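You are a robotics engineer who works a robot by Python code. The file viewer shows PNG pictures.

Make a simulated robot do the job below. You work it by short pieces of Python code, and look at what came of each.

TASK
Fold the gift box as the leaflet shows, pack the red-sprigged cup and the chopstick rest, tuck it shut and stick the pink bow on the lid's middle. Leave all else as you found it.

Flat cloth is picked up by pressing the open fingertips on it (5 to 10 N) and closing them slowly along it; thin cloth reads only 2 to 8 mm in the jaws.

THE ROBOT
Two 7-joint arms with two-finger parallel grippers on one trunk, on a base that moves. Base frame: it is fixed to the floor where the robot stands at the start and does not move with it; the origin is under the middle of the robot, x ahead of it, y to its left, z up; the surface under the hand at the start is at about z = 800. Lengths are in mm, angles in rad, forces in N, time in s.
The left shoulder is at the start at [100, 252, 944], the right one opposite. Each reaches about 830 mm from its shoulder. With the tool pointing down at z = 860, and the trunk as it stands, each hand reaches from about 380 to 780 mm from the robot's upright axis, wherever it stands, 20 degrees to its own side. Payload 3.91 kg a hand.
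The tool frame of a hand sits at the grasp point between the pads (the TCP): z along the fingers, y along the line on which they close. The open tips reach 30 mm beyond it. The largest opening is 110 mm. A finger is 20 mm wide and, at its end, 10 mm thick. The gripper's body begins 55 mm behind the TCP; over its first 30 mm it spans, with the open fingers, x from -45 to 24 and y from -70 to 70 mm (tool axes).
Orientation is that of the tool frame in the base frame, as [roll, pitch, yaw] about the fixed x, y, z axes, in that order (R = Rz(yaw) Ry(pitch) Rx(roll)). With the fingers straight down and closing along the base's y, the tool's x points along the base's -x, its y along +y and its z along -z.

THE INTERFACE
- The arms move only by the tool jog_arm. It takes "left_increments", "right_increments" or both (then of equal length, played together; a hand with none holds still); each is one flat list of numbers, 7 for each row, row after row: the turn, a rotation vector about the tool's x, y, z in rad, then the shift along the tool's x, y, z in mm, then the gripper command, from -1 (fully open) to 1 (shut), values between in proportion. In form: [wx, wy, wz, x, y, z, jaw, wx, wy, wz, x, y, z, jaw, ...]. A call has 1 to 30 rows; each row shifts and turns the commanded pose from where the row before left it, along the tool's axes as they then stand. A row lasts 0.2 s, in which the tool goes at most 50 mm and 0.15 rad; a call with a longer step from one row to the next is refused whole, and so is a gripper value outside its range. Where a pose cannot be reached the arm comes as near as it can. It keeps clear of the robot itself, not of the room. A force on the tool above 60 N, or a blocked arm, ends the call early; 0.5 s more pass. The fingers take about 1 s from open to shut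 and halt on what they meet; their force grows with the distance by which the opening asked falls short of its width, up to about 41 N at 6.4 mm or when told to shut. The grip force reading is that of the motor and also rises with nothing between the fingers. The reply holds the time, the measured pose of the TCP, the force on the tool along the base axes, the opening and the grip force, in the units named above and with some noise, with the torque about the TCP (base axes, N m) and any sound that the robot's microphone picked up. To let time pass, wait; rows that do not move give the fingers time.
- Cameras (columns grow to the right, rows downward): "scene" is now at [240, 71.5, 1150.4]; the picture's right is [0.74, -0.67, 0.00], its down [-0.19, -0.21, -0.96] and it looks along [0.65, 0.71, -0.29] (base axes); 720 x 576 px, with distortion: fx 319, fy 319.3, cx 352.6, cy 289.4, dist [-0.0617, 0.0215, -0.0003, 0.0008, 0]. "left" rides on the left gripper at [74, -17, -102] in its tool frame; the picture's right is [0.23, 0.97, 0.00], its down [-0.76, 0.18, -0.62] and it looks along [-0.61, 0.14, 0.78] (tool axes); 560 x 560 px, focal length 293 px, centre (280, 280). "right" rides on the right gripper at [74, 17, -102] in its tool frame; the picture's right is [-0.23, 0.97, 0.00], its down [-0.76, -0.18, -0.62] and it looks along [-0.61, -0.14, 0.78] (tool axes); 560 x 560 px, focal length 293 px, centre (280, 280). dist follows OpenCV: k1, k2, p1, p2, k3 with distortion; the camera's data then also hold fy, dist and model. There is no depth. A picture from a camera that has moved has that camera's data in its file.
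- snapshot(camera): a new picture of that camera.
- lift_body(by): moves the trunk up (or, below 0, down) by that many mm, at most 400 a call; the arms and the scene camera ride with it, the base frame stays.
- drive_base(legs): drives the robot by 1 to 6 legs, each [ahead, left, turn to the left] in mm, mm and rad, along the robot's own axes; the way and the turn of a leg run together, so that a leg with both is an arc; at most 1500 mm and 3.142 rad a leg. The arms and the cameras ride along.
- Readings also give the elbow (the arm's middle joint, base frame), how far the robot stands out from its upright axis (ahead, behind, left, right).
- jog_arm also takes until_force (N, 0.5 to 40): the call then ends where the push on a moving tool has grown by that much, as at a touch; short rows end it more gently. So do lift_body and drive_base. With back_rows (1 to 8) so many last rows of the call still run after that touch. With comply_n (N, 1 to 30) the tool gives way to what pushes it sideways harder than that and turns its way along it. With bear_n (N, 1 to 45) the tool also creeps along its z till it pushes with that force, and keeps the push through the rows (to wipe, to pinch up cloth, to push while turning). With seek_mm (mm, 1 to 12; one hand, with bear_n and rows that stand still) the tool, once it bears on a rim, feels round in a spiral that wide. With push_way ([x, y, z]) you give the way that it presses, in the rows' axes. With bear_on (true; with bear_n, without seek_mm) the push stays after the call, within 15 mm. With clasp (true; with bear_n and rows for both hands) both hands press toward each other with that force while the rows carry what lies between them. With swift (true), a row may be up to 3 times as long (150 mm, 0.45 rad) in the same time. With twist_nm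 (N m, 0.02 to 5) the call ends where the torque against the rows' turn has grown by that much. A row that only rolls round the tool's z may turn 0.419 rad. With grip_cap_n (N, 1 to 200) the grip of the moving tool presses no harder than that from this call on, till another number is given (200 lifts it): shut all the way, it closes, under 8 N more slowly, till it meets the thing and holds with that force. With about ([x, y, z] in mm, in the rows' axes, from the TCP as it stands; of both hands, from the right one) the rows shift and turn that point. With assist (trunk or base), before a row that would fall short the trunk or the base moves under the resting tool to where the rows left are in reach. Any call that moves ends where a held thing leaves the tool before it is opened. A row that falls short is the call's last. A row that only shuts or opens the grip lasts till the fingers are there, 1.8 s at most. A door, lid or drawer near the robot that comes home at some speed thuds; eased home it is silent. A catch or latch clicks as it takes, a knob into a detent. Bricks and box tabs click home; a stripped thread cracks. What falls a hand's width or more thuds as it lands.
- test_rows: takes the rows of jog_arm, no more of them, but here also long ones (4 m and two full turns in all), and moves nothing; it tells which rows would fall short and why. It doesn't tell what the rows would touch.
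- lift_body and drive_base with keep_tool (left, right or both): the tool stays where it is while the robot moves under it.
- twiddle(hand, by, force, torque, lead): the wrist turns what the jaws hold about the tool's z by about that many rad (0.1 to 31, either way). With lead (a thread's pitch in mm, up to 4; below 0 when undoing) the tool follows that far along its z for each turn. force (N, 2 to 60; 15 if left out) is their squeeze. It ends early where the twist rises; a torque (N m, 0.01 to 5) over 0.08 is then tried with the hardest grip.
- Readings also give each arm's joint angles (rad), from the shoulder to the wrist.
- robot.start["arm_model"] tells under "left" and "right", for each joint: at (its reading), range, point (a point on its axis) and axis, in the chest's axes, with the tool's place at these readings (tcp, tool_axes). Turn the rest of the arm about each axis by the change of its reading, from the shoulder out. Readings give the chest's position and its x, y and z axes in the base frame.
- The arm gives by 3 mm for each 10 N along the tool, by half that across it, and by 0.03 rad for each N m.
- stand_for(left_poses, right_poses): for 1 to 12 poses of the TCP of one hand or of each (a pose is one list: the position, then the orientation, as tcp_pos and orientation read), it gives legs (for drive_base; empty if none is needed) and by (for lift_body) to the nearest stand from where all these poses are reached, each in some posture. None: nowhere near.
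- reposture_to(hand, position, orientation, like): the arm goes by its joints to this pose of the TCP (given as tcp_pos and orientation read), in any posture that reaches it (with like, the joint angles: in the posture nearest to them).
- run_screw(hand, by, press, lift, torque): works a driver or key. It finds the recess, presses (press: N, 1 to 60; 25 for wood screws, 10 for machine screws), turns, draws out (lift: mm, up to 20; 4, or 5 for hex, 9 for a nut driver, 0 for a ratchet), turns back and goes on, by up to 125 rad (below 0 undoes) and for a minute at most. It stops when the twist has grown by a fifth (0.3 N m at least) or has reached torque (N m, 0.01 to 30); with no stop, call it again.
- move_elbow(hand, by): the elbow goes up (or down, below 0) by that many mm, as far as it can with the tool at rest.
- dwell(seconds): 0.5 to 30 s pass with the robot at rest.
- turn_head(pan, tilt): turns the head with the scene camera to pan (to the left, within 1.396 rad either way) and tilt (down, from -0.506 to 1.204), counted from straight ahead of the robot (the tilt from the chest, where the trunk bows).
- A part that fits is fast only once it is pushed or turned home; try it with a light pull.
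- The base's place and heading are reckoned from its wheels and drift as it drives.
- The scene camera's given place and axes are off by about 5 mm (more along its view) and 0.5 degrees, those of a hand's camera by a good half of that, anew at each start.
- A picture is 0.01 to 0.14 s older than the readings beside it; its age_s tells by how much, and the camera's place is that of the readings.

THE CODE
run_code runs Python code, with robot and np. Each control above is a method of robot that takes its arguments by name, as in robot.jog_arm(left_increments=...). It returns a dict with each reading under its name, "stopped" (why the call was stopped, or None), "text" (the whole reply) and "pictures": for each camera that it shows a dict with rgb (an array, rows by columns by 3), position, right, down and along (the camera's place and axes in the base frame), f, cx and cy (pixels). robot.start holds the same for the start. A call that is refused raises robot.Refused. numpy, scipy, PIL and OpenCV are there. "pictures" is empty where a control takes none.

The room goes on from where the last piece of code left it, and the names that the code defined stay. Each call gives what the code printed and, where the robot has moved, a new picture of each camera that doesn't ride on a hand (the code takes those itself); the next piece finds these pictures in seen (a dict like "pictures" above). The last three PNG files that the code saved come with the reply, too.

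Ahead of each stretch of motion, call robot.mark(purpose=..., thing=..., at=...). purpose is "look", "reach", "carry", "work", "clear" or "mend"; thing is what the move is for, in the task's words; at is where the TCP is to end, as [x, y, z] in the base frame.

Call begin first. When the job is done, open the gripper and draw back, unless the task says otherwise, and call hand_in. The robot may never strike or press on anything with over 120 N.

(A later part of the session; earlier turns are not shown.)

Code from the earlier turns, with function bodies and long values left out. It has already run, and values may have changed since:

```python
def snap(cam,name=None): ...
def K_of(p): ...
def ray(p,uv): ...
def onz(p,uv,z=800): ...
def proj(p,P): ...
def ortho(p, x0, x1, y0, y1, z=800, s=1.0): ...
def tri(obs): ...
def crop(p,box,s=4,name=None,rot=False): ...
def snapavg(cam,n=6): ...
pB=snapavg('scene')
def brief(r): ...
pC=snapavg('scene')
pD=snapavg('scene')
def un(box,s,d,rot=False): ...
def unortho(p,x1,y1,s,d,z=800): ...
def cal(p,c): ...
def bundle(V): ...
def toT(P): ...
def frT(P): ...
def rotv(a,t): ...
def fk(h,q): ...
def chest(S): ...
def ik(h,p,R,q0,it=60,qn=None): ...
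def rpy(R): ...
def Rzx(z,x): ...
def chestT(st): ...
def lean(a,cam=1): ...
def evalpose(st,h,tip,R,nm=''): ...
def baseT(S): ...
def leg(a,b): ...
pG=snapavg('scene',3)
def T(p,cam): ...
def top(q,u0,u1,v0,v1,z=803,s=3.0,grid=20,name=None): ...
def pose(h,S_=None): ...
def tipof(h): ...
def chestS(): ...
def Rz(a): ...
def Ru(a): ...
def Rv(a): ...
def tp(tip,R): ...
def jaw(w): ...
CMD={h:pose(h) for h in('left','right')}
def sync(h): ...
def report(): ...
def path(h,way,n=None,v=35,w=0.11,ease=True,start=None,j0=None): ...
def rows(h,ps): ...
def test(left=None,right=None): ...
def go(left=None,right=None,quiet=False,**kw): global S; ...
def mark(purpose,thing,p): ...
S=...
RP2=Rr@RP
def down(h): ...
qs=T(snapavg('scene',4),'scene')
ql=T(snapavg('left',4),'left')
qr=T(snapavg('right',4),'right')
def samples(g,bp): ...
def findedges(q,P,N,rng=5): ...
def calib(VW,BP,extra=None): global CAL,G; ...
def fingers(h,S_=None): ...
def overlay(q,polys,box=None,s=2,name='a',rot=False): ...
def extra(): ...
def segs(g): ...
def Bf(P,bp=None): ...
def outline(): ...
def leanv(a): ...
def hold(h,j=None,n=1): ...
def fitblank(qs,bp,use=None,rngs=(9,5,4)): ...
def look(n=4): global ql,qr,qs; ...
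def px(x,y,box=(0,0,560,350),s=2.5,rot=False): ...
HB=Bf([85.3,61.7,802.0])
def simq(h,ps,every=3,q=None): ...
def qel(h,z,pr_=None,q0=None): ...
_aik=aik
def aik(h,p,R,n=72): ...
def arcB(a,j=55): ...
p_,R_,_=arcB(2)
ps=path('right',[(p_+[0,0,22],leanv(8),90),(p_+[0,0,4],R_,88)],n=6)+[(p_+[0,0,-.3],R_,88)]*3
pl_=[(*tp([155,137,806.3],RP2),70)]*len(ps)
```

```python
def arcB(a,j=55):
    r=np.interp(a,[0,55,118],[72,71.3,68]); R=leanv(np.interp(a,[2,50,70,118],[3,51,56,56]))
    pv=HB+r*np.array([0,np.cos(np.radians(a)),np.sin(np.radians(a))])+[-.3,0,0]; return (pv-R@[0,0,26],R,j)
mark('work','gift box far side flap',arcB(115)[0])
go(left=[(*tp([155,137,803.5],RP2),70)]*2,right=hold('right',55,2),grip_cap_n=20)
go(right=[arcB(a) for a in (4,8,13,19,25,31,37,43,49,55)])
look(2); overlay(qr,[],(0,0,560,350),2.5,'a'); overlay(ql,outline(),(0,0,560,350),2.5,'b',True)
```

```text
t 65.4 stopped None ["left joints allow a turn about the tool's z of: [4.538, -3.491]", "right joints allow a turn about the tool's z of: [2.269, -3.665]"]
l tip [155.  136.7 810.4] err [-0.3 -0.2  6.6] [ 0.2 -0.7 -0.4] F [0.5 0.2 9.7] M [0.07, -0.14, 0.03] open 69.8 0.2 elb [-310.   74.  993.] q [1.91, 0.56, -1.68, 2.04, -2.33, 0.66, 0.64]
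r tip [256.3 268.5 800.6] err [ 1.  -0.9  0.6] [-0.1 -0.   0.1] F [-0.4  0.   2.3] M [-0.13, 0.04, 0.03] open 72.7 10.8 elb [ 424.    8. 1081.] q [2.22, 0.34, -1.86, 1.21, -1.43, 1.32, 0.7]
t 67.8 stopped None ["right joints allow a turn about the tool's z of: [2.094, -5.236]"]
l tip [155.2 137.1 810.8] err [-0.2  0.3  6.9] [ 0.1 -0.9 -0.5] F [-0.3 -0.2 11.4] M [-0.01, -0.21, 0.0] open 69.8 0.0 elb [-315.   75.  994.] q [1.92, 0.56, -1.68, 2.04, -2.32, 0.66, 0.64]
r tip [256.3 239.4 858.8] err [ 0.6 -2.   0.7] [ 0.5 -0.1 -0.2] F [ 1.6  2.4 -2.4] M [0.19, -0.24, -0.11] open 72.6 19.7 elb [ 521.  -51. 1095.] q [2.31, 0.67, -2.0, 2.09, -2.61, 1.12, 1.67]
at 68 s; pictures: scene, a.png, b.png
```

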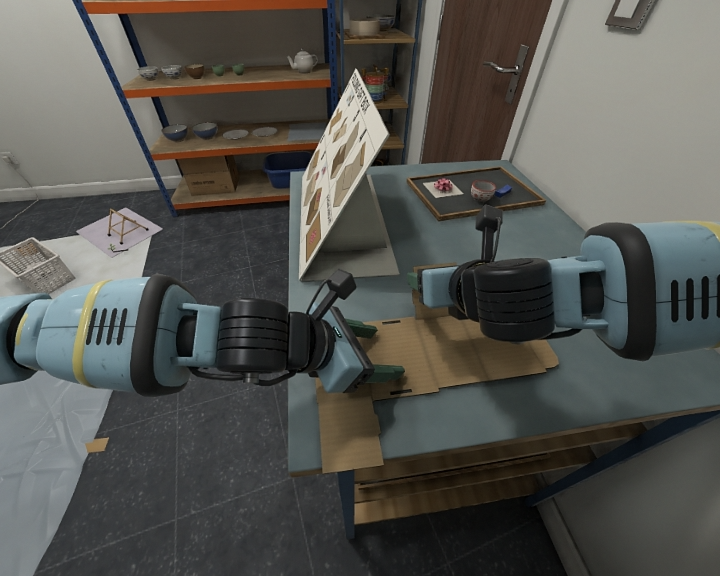

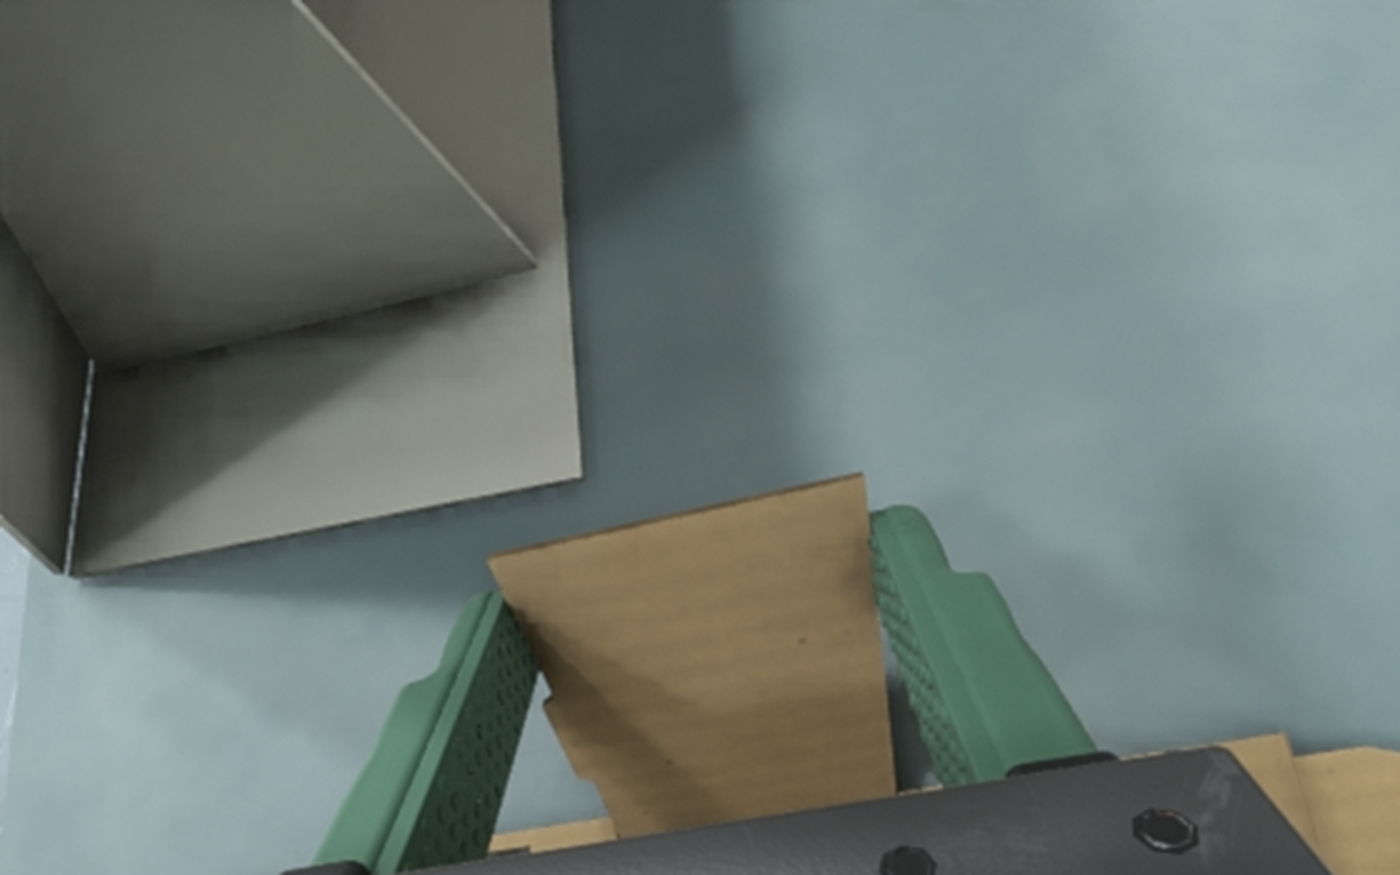

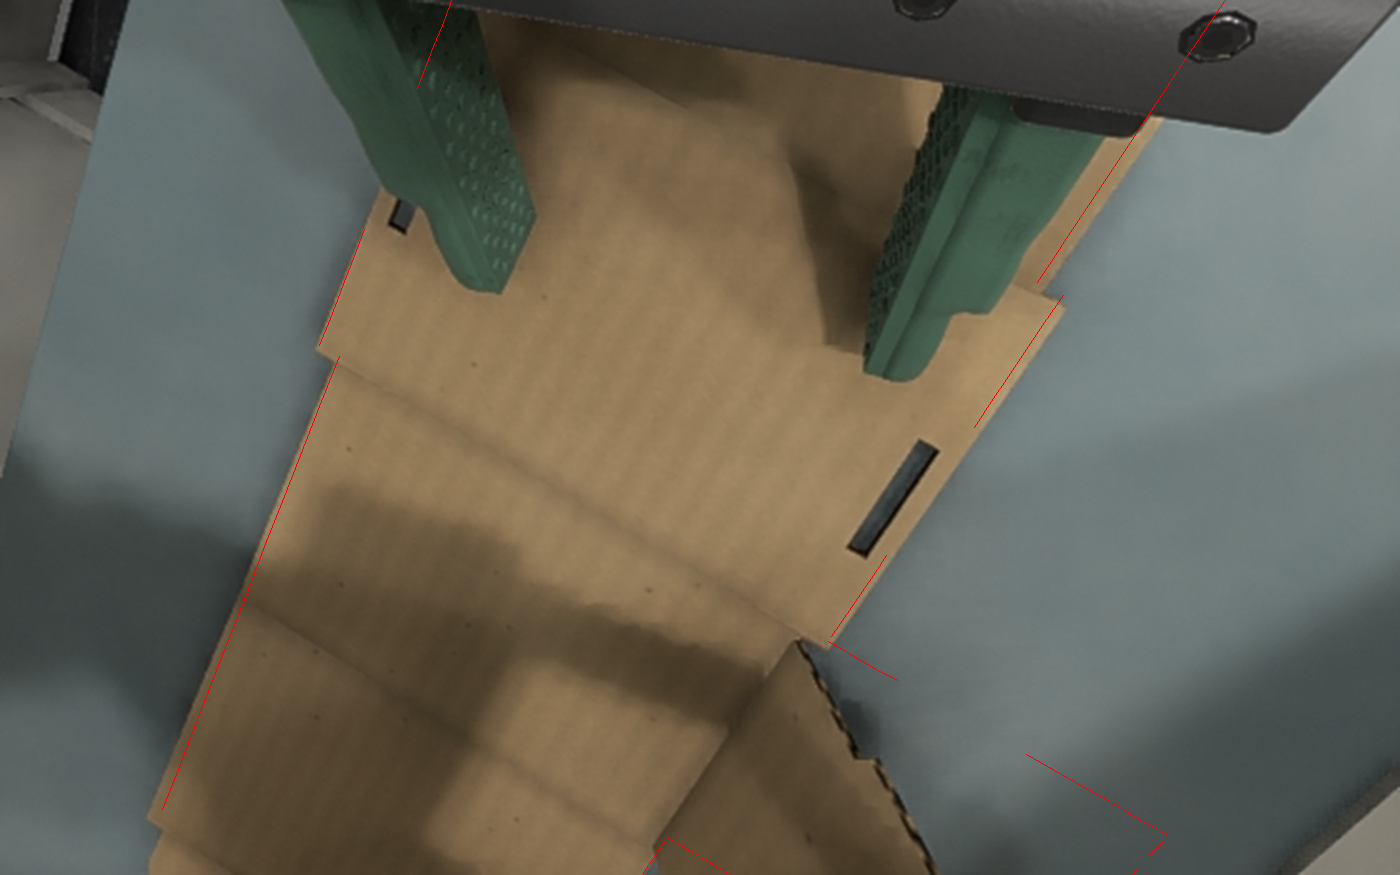

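```python
go(right=[arcB(a) for a in (56,59,63,68,74,80,86,92,98,104,109,113,115,115)],grip_cap_n=10)
look(2); overlay(qr,[],(0,0,560,350),2.5,'a'); overlay(ql,outline(),(0,0,560,350),2.5,'b',True)
```

```text
t 70.7 stopped None ["right joints allow a turn about the tool's z of: [1.745, -5.236]"]
l tip [154.5 136.8 810. ] err [-0.8 -0.1  6.1] [ 0.3 -0.8 -0.4] F [ 0.   0.8 12. ] M [0.09, -0.18, 0.0] open 69.8 0.1 elb [-315.   75.  994.] q [1.91, 0.56, -1.68, 2.04, -2.33, 0.66, 0.64]
r tip [255.8 170.6 867.7] err [ 0.3 -1.3  5.8] [ 0.9 -0.3  0.3] F [ 2.2 -0.3  8.8] M [0.23, -0.28, 0.13] open 72.7 8.7 elb [ 539.  -74. 1091.] q [2.29, 0.76, -2.03, 2.36, -2.78, 1.31, 1.78]
at 71 s; pictures: scene, a.png, b.png
```

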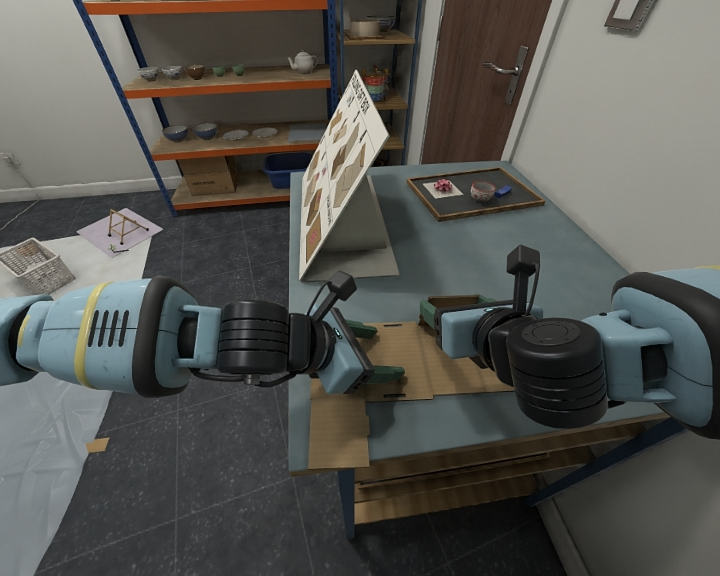

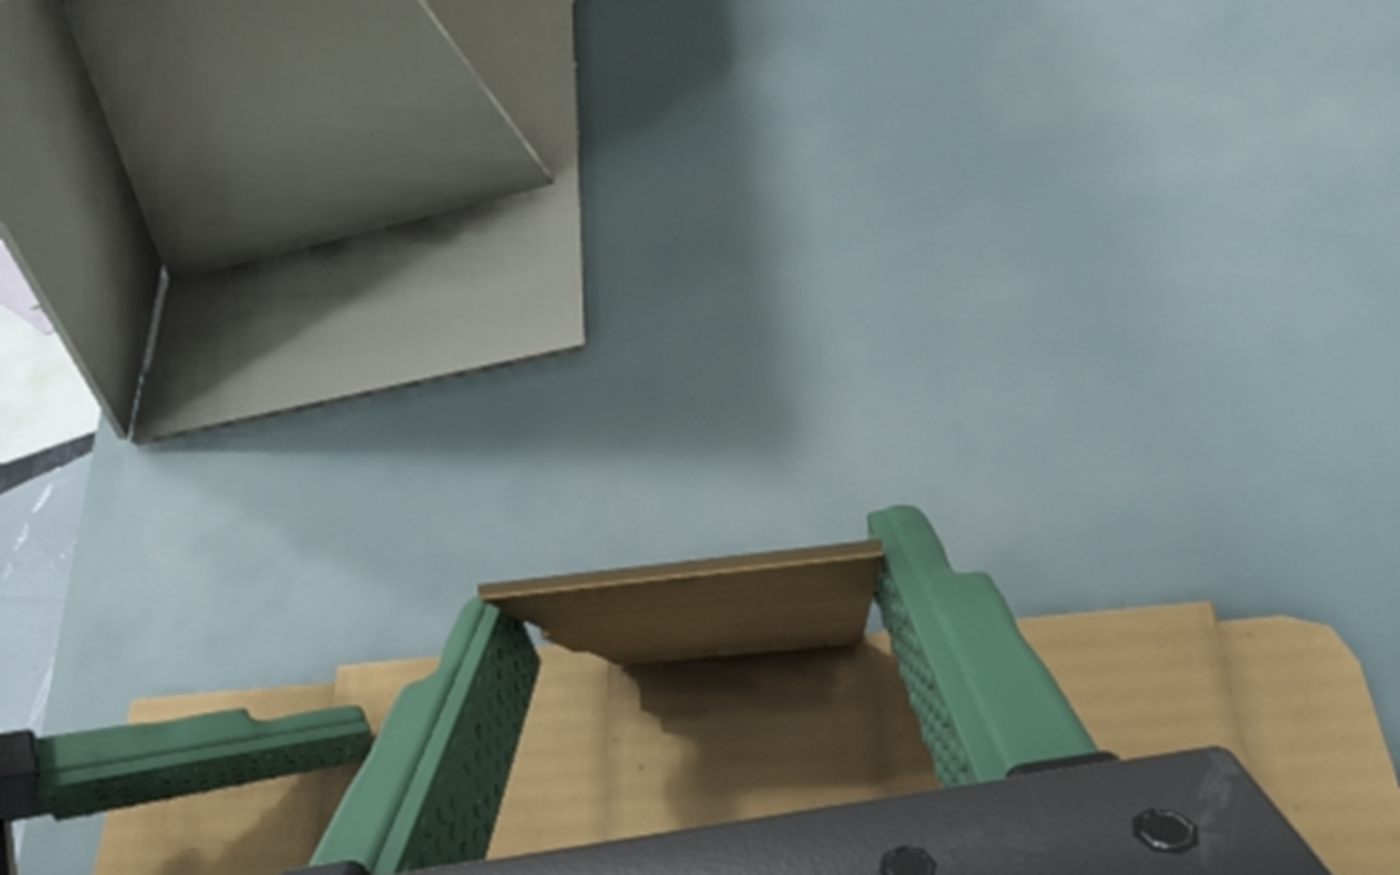

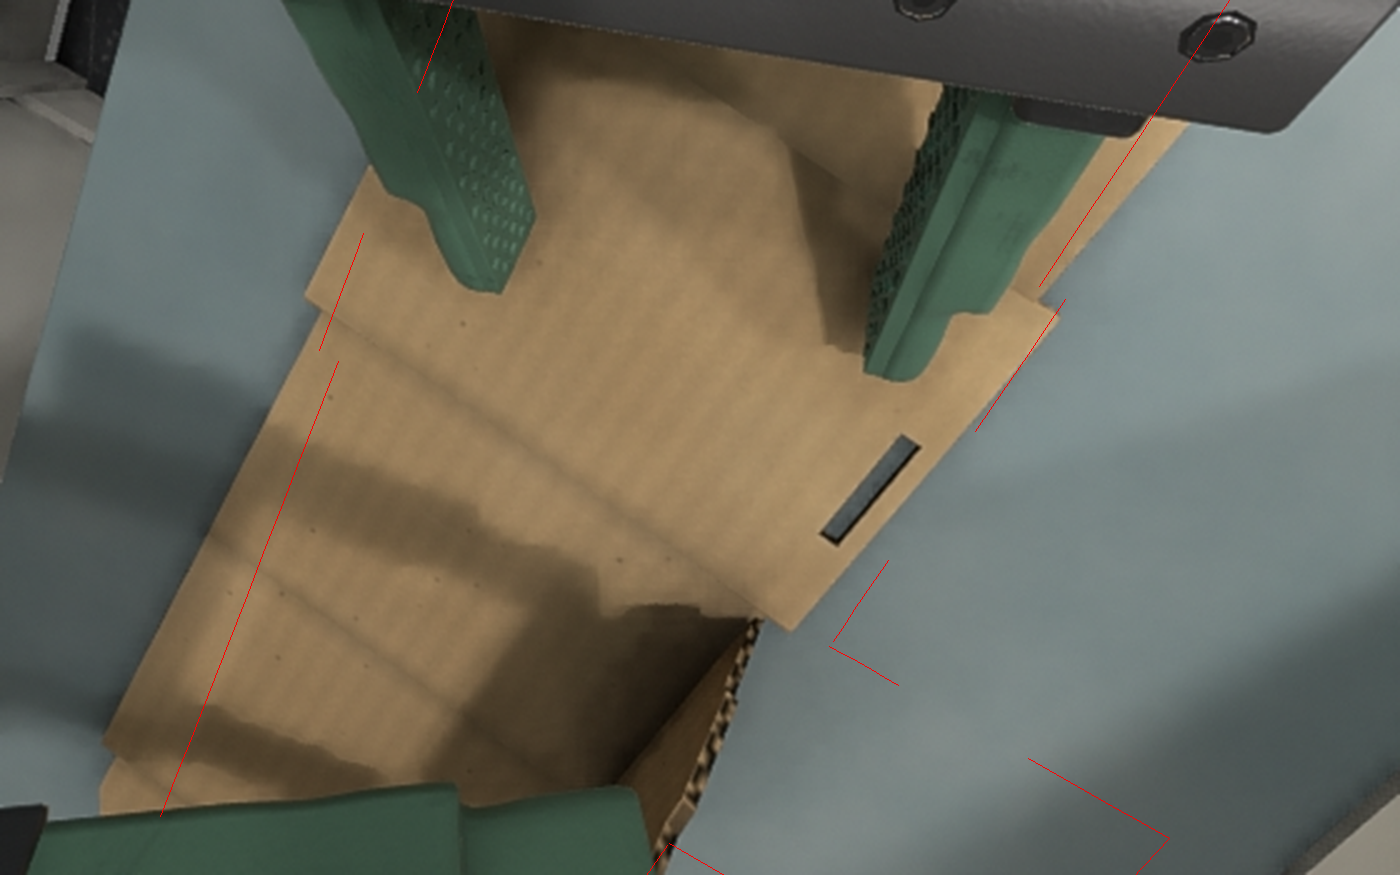

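```python
look()
BPc=fitblank([qs,ql],[167,131,-6],use=[0,1,2,3,4,5,6,7,8,9,10,15,16,17])
TH=2.6; HZ=802.3
def model(aA=0,aB=0,aF=0,aK=0,aL=0,aT=0,bp=None):
    """inner-face outlines of all panels in the table frame"""
    def rot(P,o,R): return (np.array(P,float)-o)@R.T+o
    z=HZ
    flap=np.array([(48.3,61.5,z),(48.3,87,z),(45.3,88.5,z),(45.3,112.5,z),(48.3,114,z),(48.3,151.5,z),(122,151.5,z),(122,61.5,z),(48.3,61.5,z)])
    wall=np.array([(47,-62,z),(47,62,z),(123.5,62,z),(123.5,-62,z),(47,-62,z)])
    lid=np.array([(123.5,-62.5,z),(123.5,62.5,z),(214,62.5,z),(214,-62.5,z),(123.5,-62.5,z)])
    tuck=np.array([(214,-57,z),(214,57,z),(232,57,z),(241,52,z),(244.5,43,z),(244.5,-43,z),(241,-52,z),(232,-57,z),(214,-57,z)])
    slot=np.array([(-8.3,59,z),(22,59,z),(22,63.8,z),(-8.3,63.8,z),(-8.3,59,z)])
    W=lambda P,a:rot(P,[47,0,z],Rv(-a)); m=[-1,-1,1]; Ld=lambda P:W(rot(P,[123.5,0,z],Rv(-aL)),aK)
    d=dict(bottom=[(-47,-68,z),(47,-68,z),(47,68,z),(-47,68,z),(-47,-68,z)],slotB=slot,slotA=slot*m,
      back=W(wall,aK),front=W(wall,aF)*m,B=W(rot(flap,[0,61.5,z],Ru(aB)),aK),A=W(rot(flap,[0,61.5,z],Ru(aA)),aF)*m,lid=Ld(lid),tuck=Ld(rot(tuck,[214,0,z],Rv(-aT))))
    return {k:Bf(v,bp) for k,v in d.items()}
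def inB(P,bp=None):
    bp=BPc if bp is None else bp
    return (np.array(P,float)-[bp[0],bp[1],0])@Rz(bp[2])
def onplane(q,uv,p0,n):
    v=ray(q,uv);o=q['position'];t=((np.array(p0)-o)@n)/(v@n);return o+v*t[:,None]
for x,uv in((48.3,px(484,600)),(122,px(882,555))):
    c=inB(onplane(qr,[uv],Bf([x,0,0]),Rz(BPc[2])[:,0]))[0]; print(c,np.degrees(np.arctan2(c[2]-HZ,c[1]-61.5)), inB(onz(qr,[uv],889.5)))
overlay(qr,model(aB=104).values(),(0,150,560,350),2.5,'a'); overlay(ql,model(aB=104).values(),(0,0,560,350),2.5,'b',True)
```

```text
blank [166.8, 131.63, -5.81] [39, 36] 0.49
[ 48.3  42.5 886.3] 102.75200836338821 [[ 50.   40.8 889.5]]
[122.   40.5 891.1] 103.28443021778392 [[122.2  41.4 889.5]]
at 71 s; pictures: a.png, b.png
```

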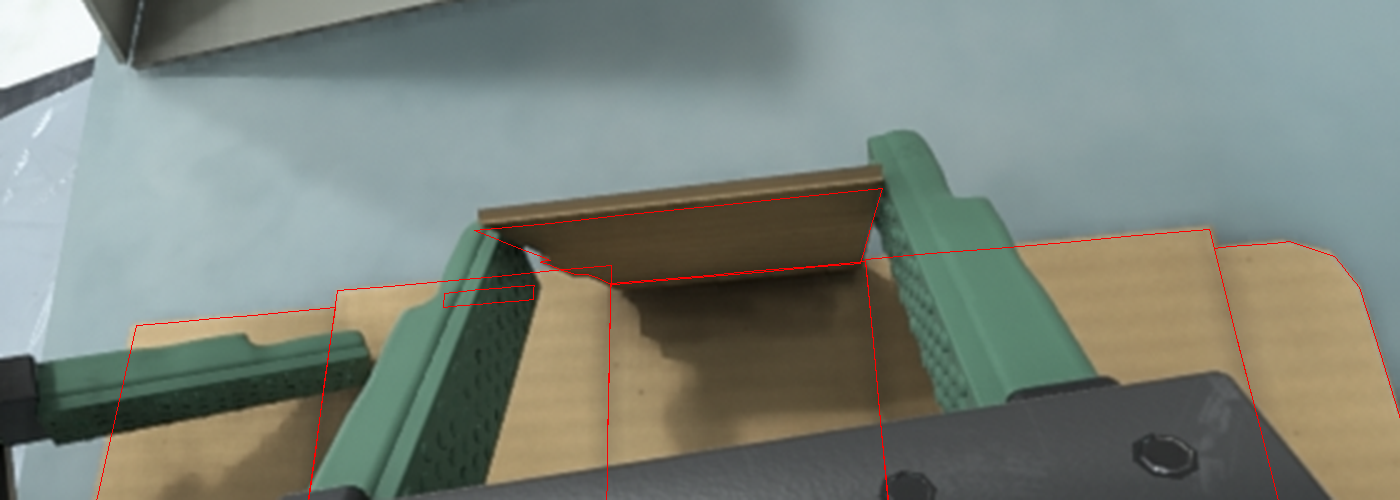

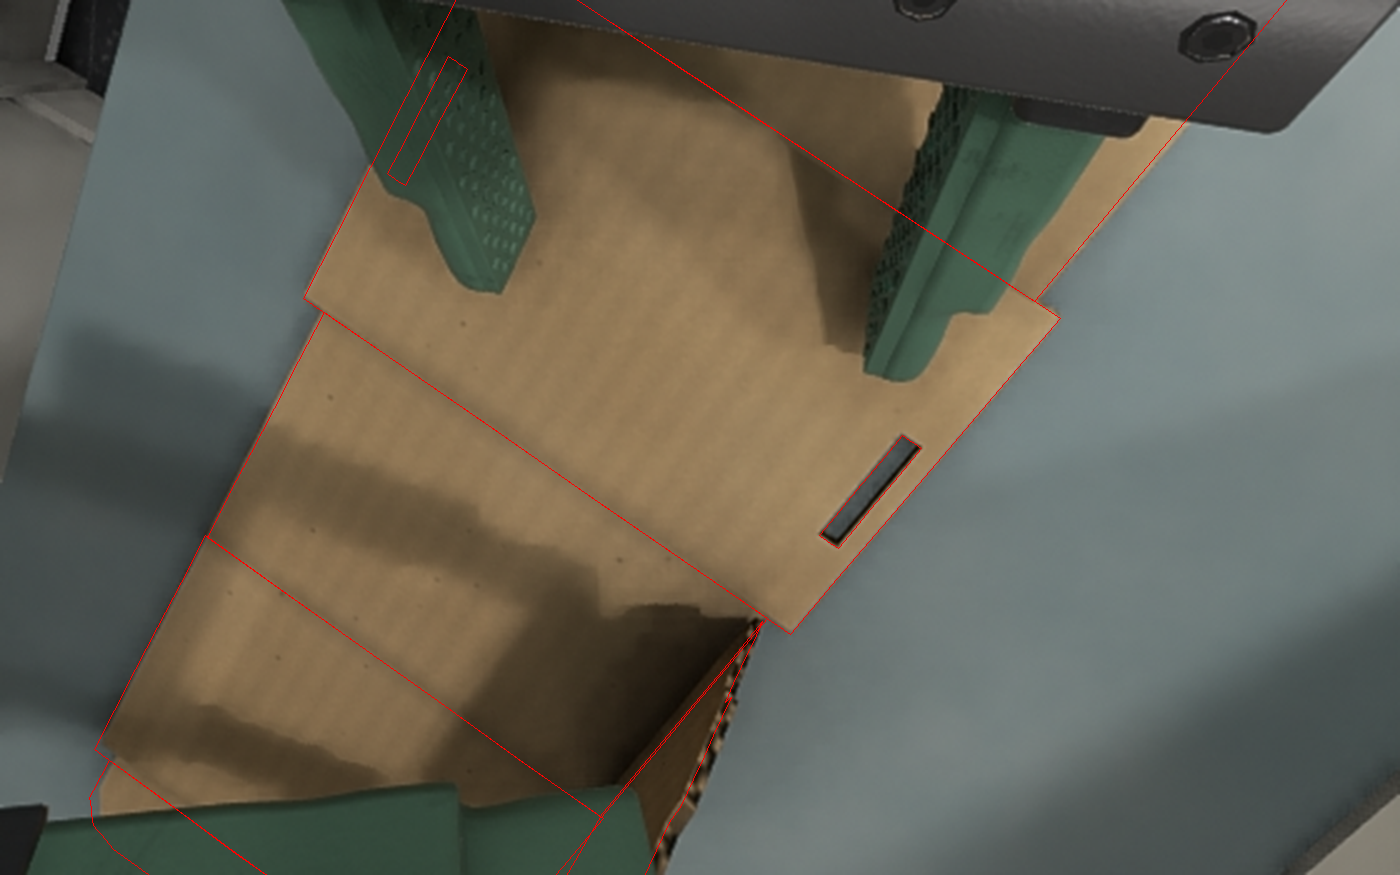

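```python
p_,R_=CMD['right']; t0=p_+30*R_[:,2]
ps=path('right',[(*tp(t0+[-.5,-17,-3],Rz(-3)@leanv(60)),55)],n=4); simq('right',ps,4)
go(right=ps)
look(2); bp=fitblank([qs,ql],BPc,use=[0,1,2,3,4,5,6,7,8,9,10,15,16,17]); overlay(qr,model(aB=115,bp=bp).values(),(0,150,560,350),2.5,'a')
mark('clear','gift box far side flap',CMD['right'][0])
go(right=[(CMD['right'][0]+[0,0,4],CMD['right'][1],92)]*2)
look(); BPc=fitblank([qs,ql],BPc,use=[0,1,2,3,4,5,6,7,8,9,10,15,16,17])
overlay(qr,model(aB=90).values(),(0,150,560,350),2.5,'b'); overlay(ql,model(aB=90).values(),(0,0,560,350),2.5,'c',True)
```

```text
0 [2.27, 0.75, -2.03, 2.36, -2.8, 1.33, 1.81] 0.0 E [ 539.  -70. 1086.] W [253. -16. 981.]
3 [2.44, 0.62, -2.27, 2.41, -2.86, 1.4, 2.08] 0.0 E [ 508.  -50. 1130.] W [245. -36. 969.]
t 72.0 stopped None ["right joints allow a turn about the tool's z of: [1.047, -5.411]"]
l tip [154.3 137.3 810. ] err [-1.1  0.5  6.1] [ 0.2 -0.9 -0.5] F [ 0.1 -0.4 12.2] M [0.13, -0.16, 0.03] open 69.8 0.1 elb [-311.   78.  992.] q [1.91, 0.56, -1.68, 2.03, -2.33, 0.66, 0.64]
r tip [255.1 154.9 859.8] err [0.1 0.1 1.2] [ 0.2 -0.3  0.5] F [-0.6  1.7  3.5] M [0.14, -0.28, 0.16] open 73.2 10.1 elb [ 512.  -51. 1124.] q [2.42, 0.63, -2.25, 2.41, -2.87, 1.4, 2.05]
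blank [165.71, 131.29, -6.8] [36, 31] 0.53
t 73.2 stopped None ["right joints allow a turn about the tool's z of: [1.047, -5.411]"]
l tip [154.5 137.4 810. ] err [-0.8  0.4  6.1] [ 0.4 -0.9 -0.3] F [ 0.1  0.3 12.2] M [0.11, -0.2, 0.06] open 69.8 0.1 elb [-313.   76.  995.] q [1.91, 0.56, -1.68, 2.03, -2.33, 0.66, 0.64]
r tip [254.2 154.9 863.5] err [-0.9  0.2  1.1] [-0.2  0.2 -0.1] F [-0.3  0.6  0.2] M [0.01, 0.03, 0.0] open 92.2 0.1 elb [ 515.  -54. 1125.] q [2.42, 0.64, -2.23, 2.41, -2.85, 1.4, 2.05]
blank [165.74, 131.24, -6.86] [36, 29] 0.48
at 73 s; pictures: scene, a.png, b.png, c.png
```

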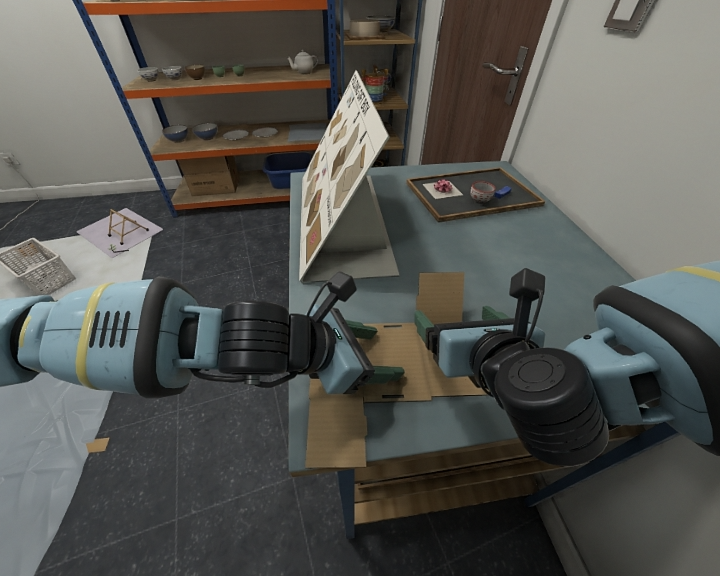

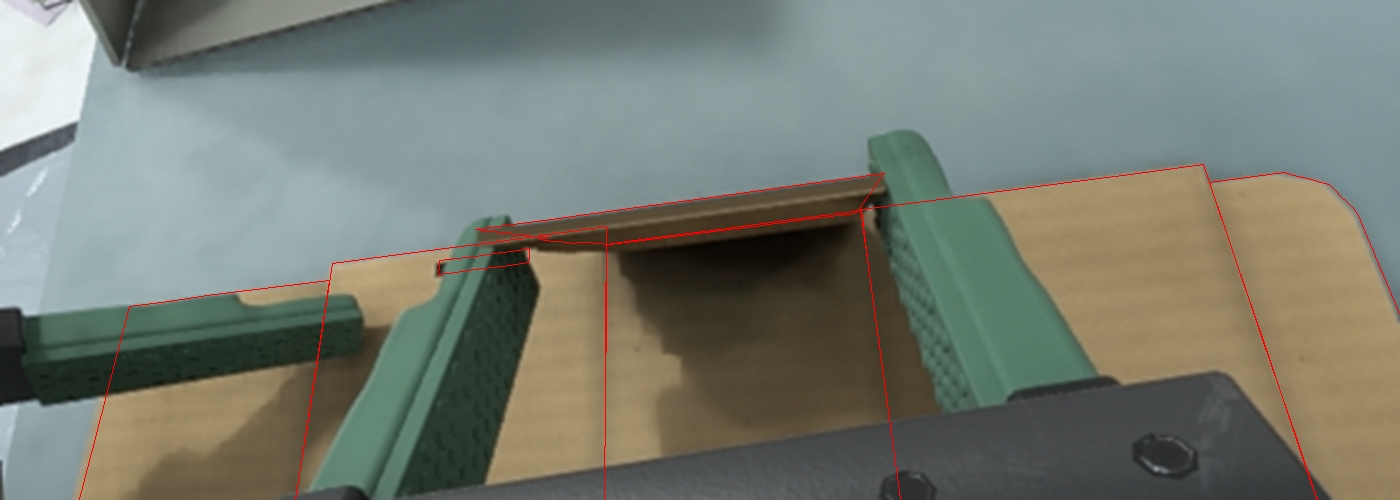

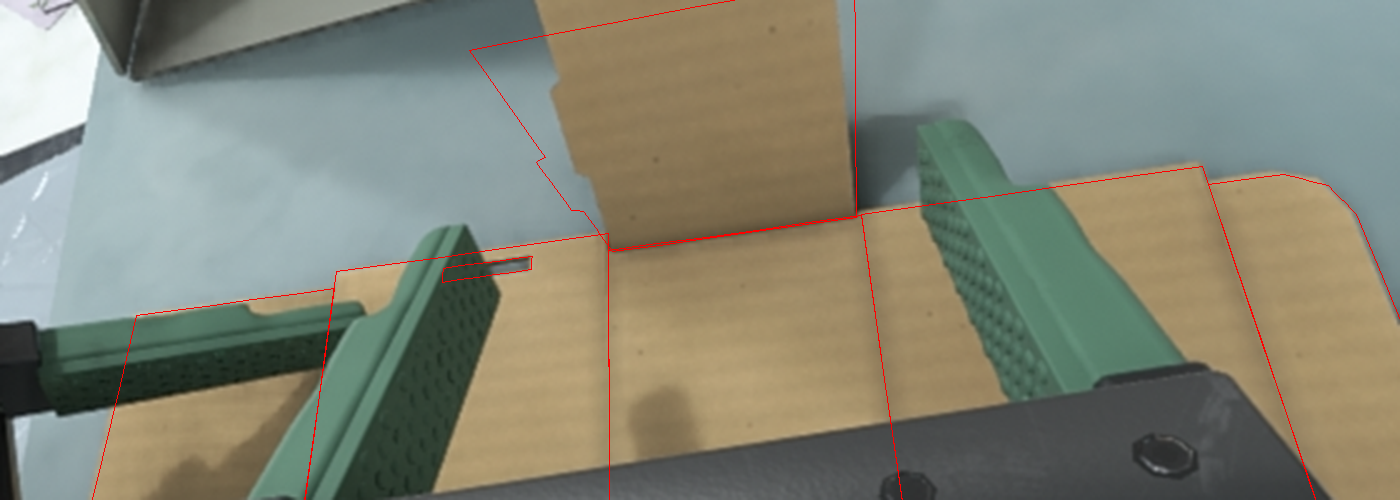

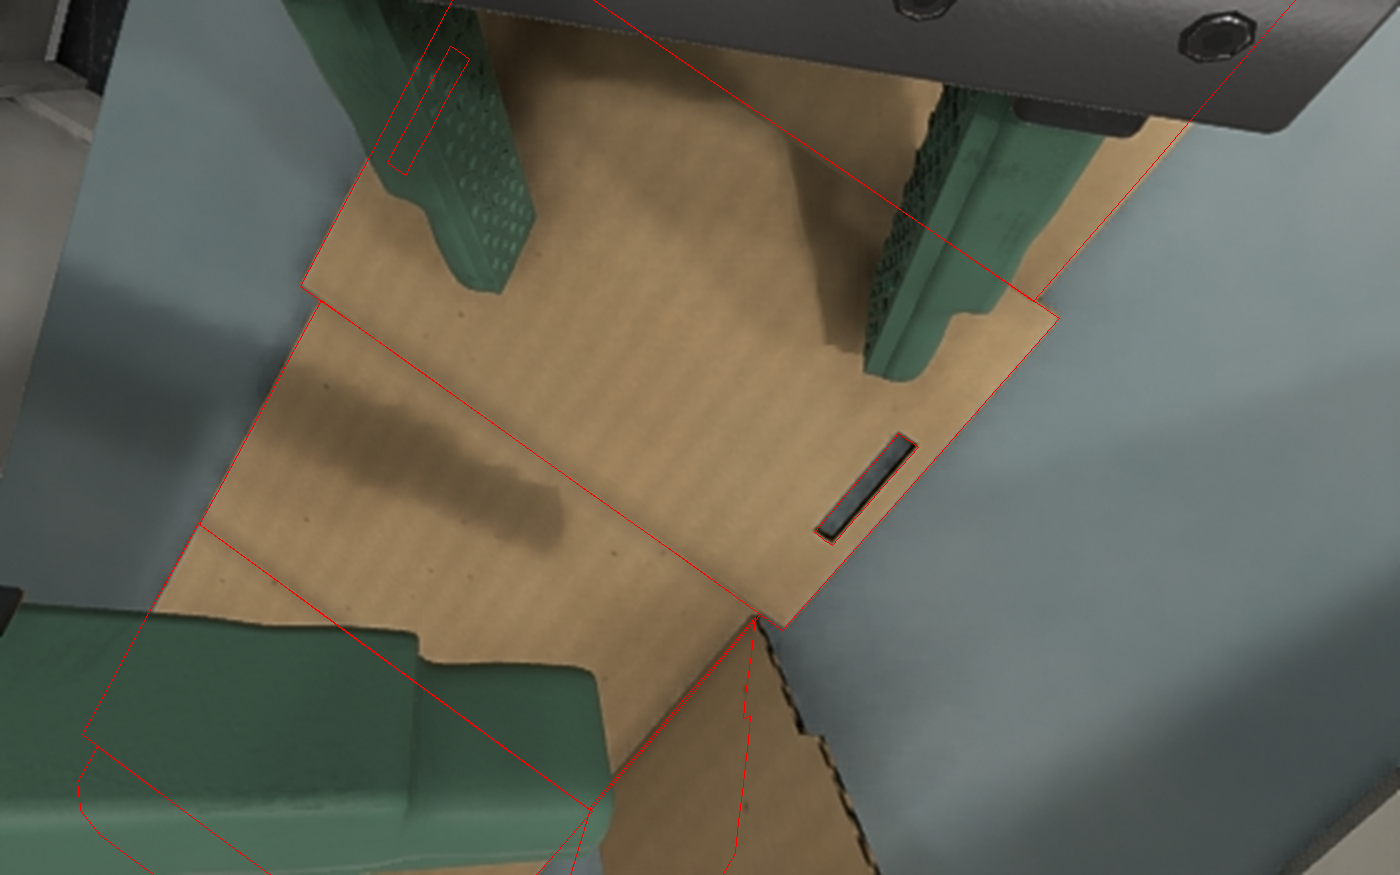

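```python
overlay(qs,model(aB=58).values(),(280,250,560,490),5,'a')
print(inB(onz(qs,[(289,470.5),(380,459),(450,449)],800)))
def Bp(tip,R): return tp(Bf(tip),Rz(BPc[2])@R)
def wallarc(sg,tip0,a0,ang):
    """pose that rides on the wall (sg=+1 back, -1 front) turned up by ang"""
    o=np.array([47*sg,0,801.3]); Rw=Rv(-ang*sg); return Bp(o+Rw@(np.array(tip0,float)-o),Rw@lean(a0*sg,-sg))
r1=path('right',[(*Bp([70,15,875],Rz(40)@leanv(25)),85),(*Bp([28,-2,830],lean(25,-1)),80),(*Bp([28,-2,812],lean(25,-1)),80)])
q_=simq('right',r1); test(right=r1)
r2=path('right',[(*Bp([70,0,850],lean(40,-1)),100),(*Bp([138,45,870],lean(60,-1)),110),(*Bp([138,61.5,870],lean(65,-1)),110),(*Bp([96,61.5,856],lean(78,-1)),110)],start=r1[-1][:2]); print(); q_=simq('right',r2,q=q_)
print(); q_=simq('right',[(*wallarc(1,[96,61.5,856],78,a),0) for a in np.linspace(0,90,16)],q=q_)
print('left')
l1=path('left',[(*Bp([-40,-50,860],Ru(15)@lean(-50,1)),100),(*Bp([-50,-110,832],Ru(35)@lean(-50,1)),110),(*Bp([-96,-61.5,856],lean(-80,1)),20)])
q_=simq('left',l1); print(); q_=simq('left',[(*wallarc(-1,[-96,-61.5,856],80,a),0) for a in np.linspace(0,90,16)],q=q_)
```

```text
[[-141.6 -156.7  800. ]
 [ -30.5 -145.2  800. ]
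 [  58.8 -135.8  800. ]]
0 [2.46, 0.66, -2.24, 2.4, -2.79, 1.31, 1.99] 0.0 E [ 518.  -62. 1135.] W [251. -31. 983.]
3 [2.61, 0.7, -2.28, 2.36, -2.53, 1.0, 1.71] 0.0 E [ 527.  -84. 1171.] W [ 270.   -8. 1018.]
6 [2.84, 0.62, -2.42, 2.22, -1.94, 0.62, 1.14] 0.0 E [ 505.  -99. 1229.] W [ 285.   35. 1058.]
9 [2.81, 0.59, -2.41, 2.09, -1.39, 0.55, 0.32] 0.0 E [ 498.  -90. 1226.] W [ 292.   71. 1062.]
12 [2.64, 0.63, -2.28, 2.0, -1.21, 0.64, -0.22] 0.0 E [ 509.  -74. 1185.] W [ 292.   94. 1044.]
15 [2.52, 0.62, -2.18, 1.91, -1.12, 0.74, -0.58] 0.0 E [ 508.  -60. 1156.] W [ 286.  113. 1030.]
16 [2.49, 0.61, -2.19, 1.9, -1.14, 0.72, -0.6] 0.0 E [ 506.  -54. 1146.] W [ 286.  115. 1011.]
test: every row is in reach

0 [2.47, 0.7, -2.15, 1.91, -1.09, 0.72, -0.69] 0.0 E [ 528.  -71. 1136.] W [ 312.  112. 1015.]
3 [2.28, 0.98, -1.94, 1.81, -0.76, 0.82, -1.19] 0.0 E [ 586. -134. 1083.] W [ 424.  118. 1005.]
6 [1.99, 0.98, -1.72, 1.48, -0.33, 1.01, -1.66] 0.0 E [ 584. -133. 1029.] W [502. 153. 946.]
8 [1.85, 0.92, -1.64, 1.45, -0.19, 1.0, -1.81] 0.0 E [ 573. -123.  999.] W [482. 155. 902.]

0 [1.85, 0.92, -1.64, 1.45, -0.19, 1.0, -1.81] 0.0 E [ 573. -123.  999.] W [482. 155. 902.]
3 [2.13, 0.9, -1.83, 1.59, -0.48, 0.86, -1.46] 0.0 E [ 570. -108. 1056.] W [438. 160. 978.]
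6 [2.4, 0.75, -2.02, 1.65, -0.72, 0.83, -1.1] 0.0 E [ 540.  -79. 1118.] W [ 373.  168. 1038.]
9 [2.57, 0.52, -2.17, 1.64, -0.87, 0.89, -0.83] 0.0 E [ 480.  -46. 1175.] W [ 293.  178. 1074.]
12 [2.64, 0.25, -2.26, 1.54, -0.93, 1.02, -0.65] 0.0 E [ 399.  -19. 1207.] W [ 206.  188. 1084.]
15 [2.63, -0.02, -2.33, 1.38, -0.95, 1.21, -0.55] 0.0 E [ 311.   -0. 1204.] W [ 120.  199. 1065.]
left
0 [1.94, 0.58, -1.71, 2.05, -2.31, 0.64, 0.58] 0.0 E [-317.   73. 1002.] W [-12.  81. 952.]
3 [2.09, 0.65, -1.81, 2.15, -2.16, 0.52, 0.3] 0.0 E [-338.   70. 1044.] W [-37.  74. 978.]
6 [2.02, 0.74, -1.8, 2.36, -2.5, 0.62, 0.28] 0.0 E [-365.   55. 1028.] W [-63.  16. 973.]
9 [1.9, 0.87, -1.81, 2.39, -2.67, 0.42, 0.29] 0.0 E [-403.   25. 1002.] W [-101.   12.  939.]
12 [2.17, 0.88, -2.13, 2.2, -2.4, -0.14, 0.29] 0.0 E [-406.   29. 1055.] W [-133.   70.  917.]
15 [2.27, 0.82, -2.31, 2.05, -2.41, -0.5, 0.49] 0.0 E [-392.   39. 1076.] W [-152.  108.  894.]

0 [2.27, 0.82, -2.31, 2.05, -2.41, -0.5, 0.49] 0.0 E [-392.   39. 1076.] W [-152.  108.  894.]
3 [2.58, 0.64, -2.44, 2.14, -2.39, -0.26, 0.71] 0.0 E [-347.   49. 1163.] W [-111.  103.  972.]
6 [2.88, 0.28, -2.57, 2.13, -2.37, -0.23, 1.03] 0.0 E [-241.   30. 1264.] W [ -47.   95. 1033.]
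9 [2.97, -0.02, -2.56, 1.97, -2.86, -0.35, 1.75] 0.408 E [-146.    2. 1293.] W [  31.   85. 1071.]
12 [2.97, -0.31, -2.57, 1.79, -2.86, -0.47, 1.95] 0.239 E [ -53.  -24. 1277.] W [ 118.   75. 1083.]
15 [2.97, -0.4, -2.57, 1.73, -2.86, -0.6, 2.05] 0.452 E [ -27.  -36. 1269.] W [ 204.   65. 1067.]
at 73 s; pictures: scene, a.png
```

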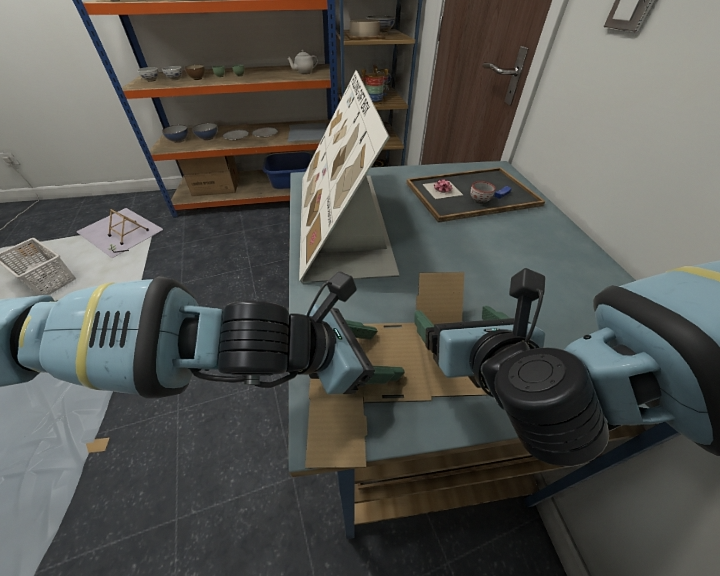

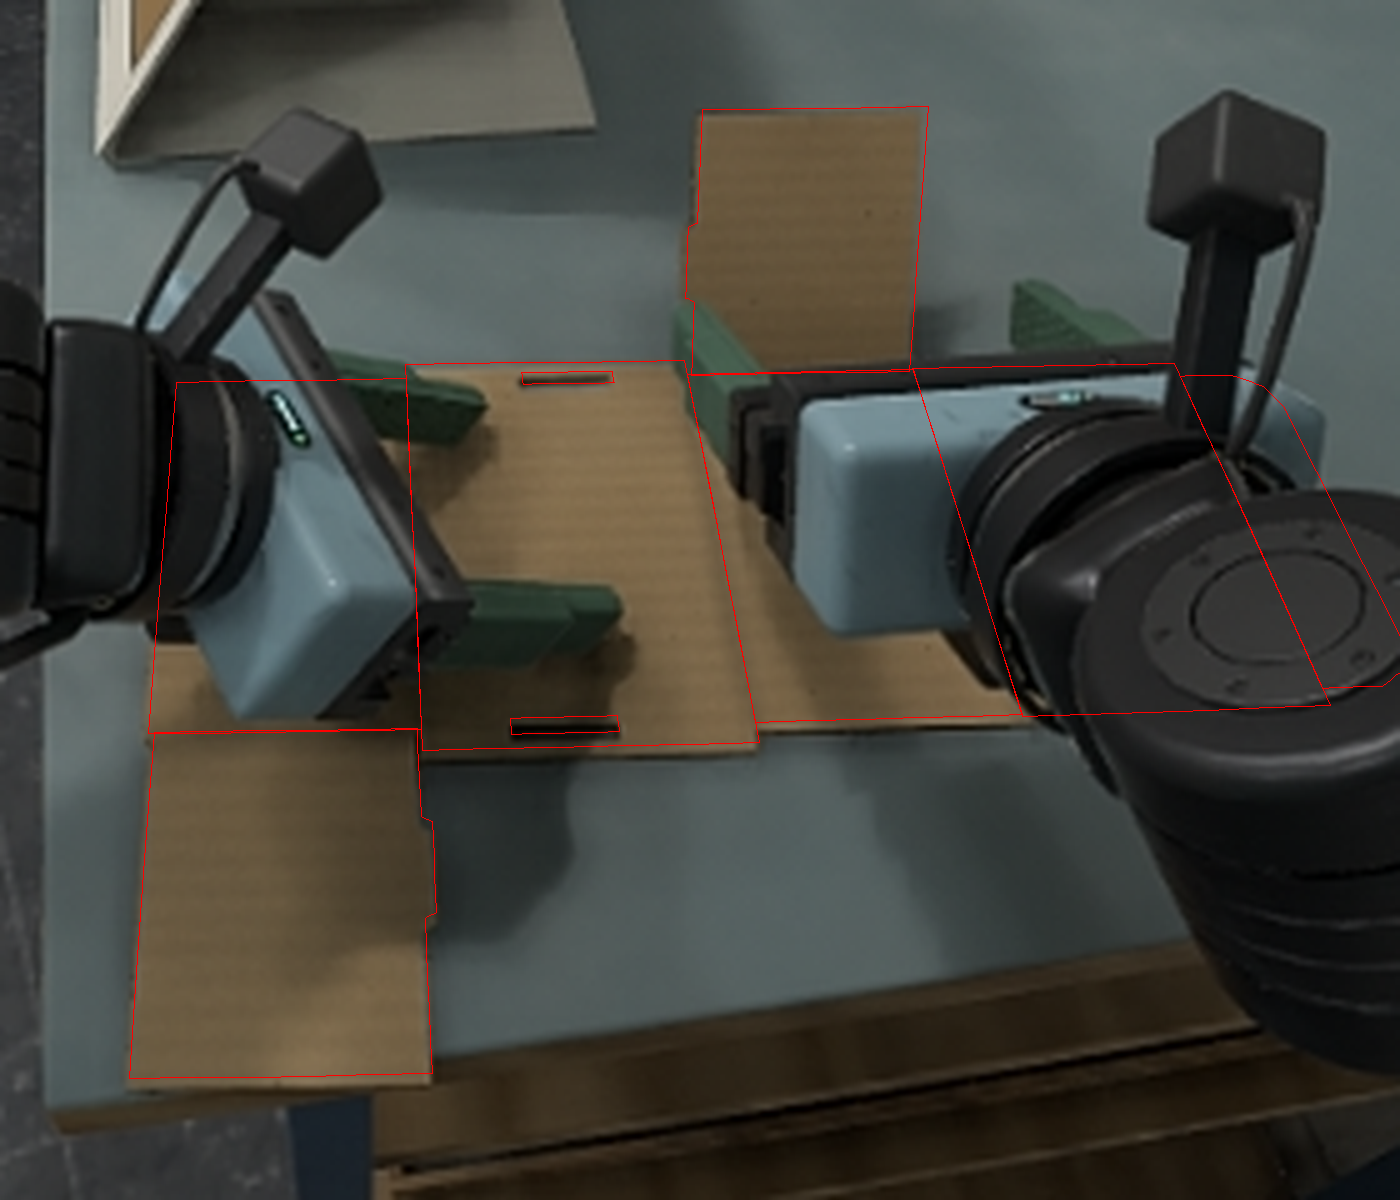

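```python
_chestS=chestS
for SH,ez in(([-30,-55,0],990),([-30,-55,0],930)):
    print('=====',SH,ez)
    def chestS():
        cp,cR=_chestS(); return cp+SH,cR
    if ez==990:
        q_=simq('right',r1,4); print(); q_=simq('right',r2,q=q_); print(); q_=simq('right',[(*wallarc(1,[96,61.5,856],78,a),0) for a in np.linspace(0,90,16)],q=q_)
    print('left'); q_=simq('left',l1,q=qel('left',ez)); print(); q_=simq('left',[(*wallarc(-1,[-96,-61.5,856],80,a),0) for a in np.linspace(0,90,16)],q=q_)
chestS=_chestS
```

```text
===== [-30, -55, 0] 990
0 [2.49, 0.7, -2.27, 2.23, -2.78, 1.1, 1.9] 0.0 E [ 499. -129. 1139.] W [251. -31. 983.]
4 [2.72, 0.66, -2.4, 2.13, -2.31, 0.68, 1.45] 0.0 E [ 489. -146. 1197.] W [ 276.    4. 1031.]
8 [2.8, 0.56, -2.46, 1.89, -1.2, 0.56, 0.19] 0.0 E [ 460. -139. 1227.] W [ 290.   64. 1069.]
12 [2.57, 0.62, -2.23, 1.77, -1.05, 0.73, -0.48] 0.0 E [ 478. -119. 1166.] W [ 292.   94. 1044.]
16 [2.42, 0.59, -2.14, 1.66, -1.0, 0.83, -0.83] 0.0 E [ 471. -101. 1130.] W [ 286.  115. 1011.]

0 [2.4, 0.67, -2.1, 1.67, -0.95, 0.83, -0.92] 0.0 E [ 491. -115. 1122.] W [ 312.  112. 1015.]
3 [2.23, 0.88, -1.89, 1.53, -0.66, 0.96, -1.33] 0.0 E [ 538. -161. 1077.] W [ 424.  118. 1005.]
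6 [1.98, 0.82, -1.69, 1.12, -0.31, 1.21, -1.71] 0.0 E [ 523. -146. 1022.] W [502. 153. 946.]
8 [1.86, 0.77, -1.62, 1.09, -0.19, 1.21, -1.81] 0.0 E [ 510. -138.  993.] W [482. 155. 902.]

0 [1.86, 0.77, -1.62, 1.09, -0.19, 1.21, -1.81] 0.0 E [ 510. -138.  993.] W [482. 155. 902.]
3 [2.1, 0.77, -1.78, 1.26, -0.43, 1.05, -1.55] 0.0 E [ 513. -131. 1048.] W [438. 160. 978.]
6 [2.31, 0.67, -1.96, 1.35, -0.65, 0.99, -1.25] 0.0 E [ 489. -110. 1103.] W [ 373.  168. 1038.]
9 [2.47, 0.48, -2.11, 1.35, -0.82, 1.03, -1.0] 0.0 E [ 438.  -84. 1151.] W [ 293.  178. 1074.]
12 [2.54, 0.24, -2.23, 1.27, -0.91, 1.14, -0.83] 0.0 E [ 365.  -59. 1177.] W [ 206.  188. 1084.]
15 [2.52, -0.02, -2.33, 1.11, -0.97, 1.31, -0.73] 0.0 E [ 282.  -42. 1170.] W [ 120.  199. 1065.]
left
0 [1.96, 0.47, -1.69, 1.81, -2.09, 0.57, 0.36] 0.0 E [-312.   30. 1005.] W [-12.  81. 952.]
3 [2.08, 0.54, -1.77, 1.91, -1.89, 0.49, 0.03] 0.0 E [-335.   27. 1041.] W [-37.  74. 978.]
6 [2.05, 0.64, -1.78, 2.15, -2.3, 0.53, 0.11] 0.0 E [-366.   15. 1033.] W [-63.  16. 973.]
9 [1.95, 0.76, -1.79, 2.18, -2.44, 0.33, 0.13] 0.0 E [-401.   -6. 1010.] W [-101.   12.  939.]
12 [2.32, 0.66, -2.29, 1.99, -2.15, -0.32, 0.2] 0.0 E [-377.   10. 1096.] W [-133.   70.  917.]
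15 [2.35, 0.59, -2.43, 1.83, -2.22, -0.67, 0.47] 0.0 E [-359.   17. 1104.] W [-152.  108.  894.]

0 [2.35, 0.59, -2.43, 1.83, -2.22, -0.67, 0.47] 0.0 E [-359.   17. 1104.] W [-152.  108.  894.]
3 [2.62, 0.42, -2.53, 1.91, -2.22, -0.46, 0.69] 0.0 E [-311.   10. 1188.] W [-111.  103.  972.]
6 [2.81, 0.18, -2.57, 1.88, -2.55, -0.36, 1.25] 0.0 E [-237.  -13. 1251.] W [ -47.   95. 1033.]
9 [2.94, -0.09, -2.57, 1.79, -2.86, -0.42, 1.8] 0.065 E [-150.  -52. 1285.] W [  31.   85. 1071.]
12 [2.97, -0.33, -2.57, 1.66, -2.86, -0.54, 1.98] 0.261 E [ -76.  -82. 1275.] W [ 118.   75. 1083.]
15 [2.97, -0.4, -2.57, 1.62, -2.86, -0.65, 2.06] 0.501 E [ -57.  -91. 1269.] W [ 204.   65. 1067.]
===== [-30, -55, 0] 930
left
0 [1.69, 0.46, -1.36, 1.81, -2.11, 0.79, 0.16] 0.0 E [-312.    9.  935.] W [-12.  81. 952.]
3 [1.76, 0.55, -1.39, 1.91, -1.94, 0.76, -0.14] 0.0 E [-338.   10.  960.] W [-37.  74. 978.]
6 [1.73, 0.65, -1.43, 2.15, -2.2, 0.74, -0.18] 0.0 E [-371.   -5.  957.] W [-63.  16. 973.]
9 [1.68, 0.77, -1.49, 2.18, -2.2, 0.49, -0.23] 0.0 E [-407.  -27.  953.] W [-101.   12.  939.]
12 [1.68, 0.82, -1.49, 1.99, -1.07, 0.35, -1.13] 0.0 E [-420.  -35.  958.] W [-133.   70.  917.]
15 [1.48, 0.78, -1.23, 1.83, -0.75, 0.59, -1.35] 0.0 E [-415.  -53.  915.] W [-152.  108.  894.]

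0 [1.48, 0.78, -1.23, 1.83, -0.75, 0.59, -1.35] 0.0 E [-415.  -53.  915.] W [-152.  108.  894.]
3 [1.92, 0.75, -1.59, 1.91, -1.07, 0.53, -0.82] 0.0 E [-398.   -5. 1008.] W [-111.  103.  972.]
6 [2.23, 0.57, -1.79, 1.88, -1.25, 0.66, -0.41] 0.0 E [-343.   25. 1086.] W [ -47.   95. 1033.]
9 [2.39, 0.33, -1.86, 1.75, -1.26, 0.89, -0.24] 0.0 E [-266.   35. 1137.] W [  31.   85. 1071.]
12 [2.45, 0.06, -1.91, 1.53, -1.19, 1.15, -0.2] 0.0 E [-177.   26. 1159.] W [ 118.   75. 1083.]
15 [2.44, -0.23, -1.98, 1.21, -1.14, 1.42, -0.24] 0.0 E [ -86.   -0. 1149.] W [ 204.   65. 1067.]
at 73 s; pictures: none, as the robot has not moved
```

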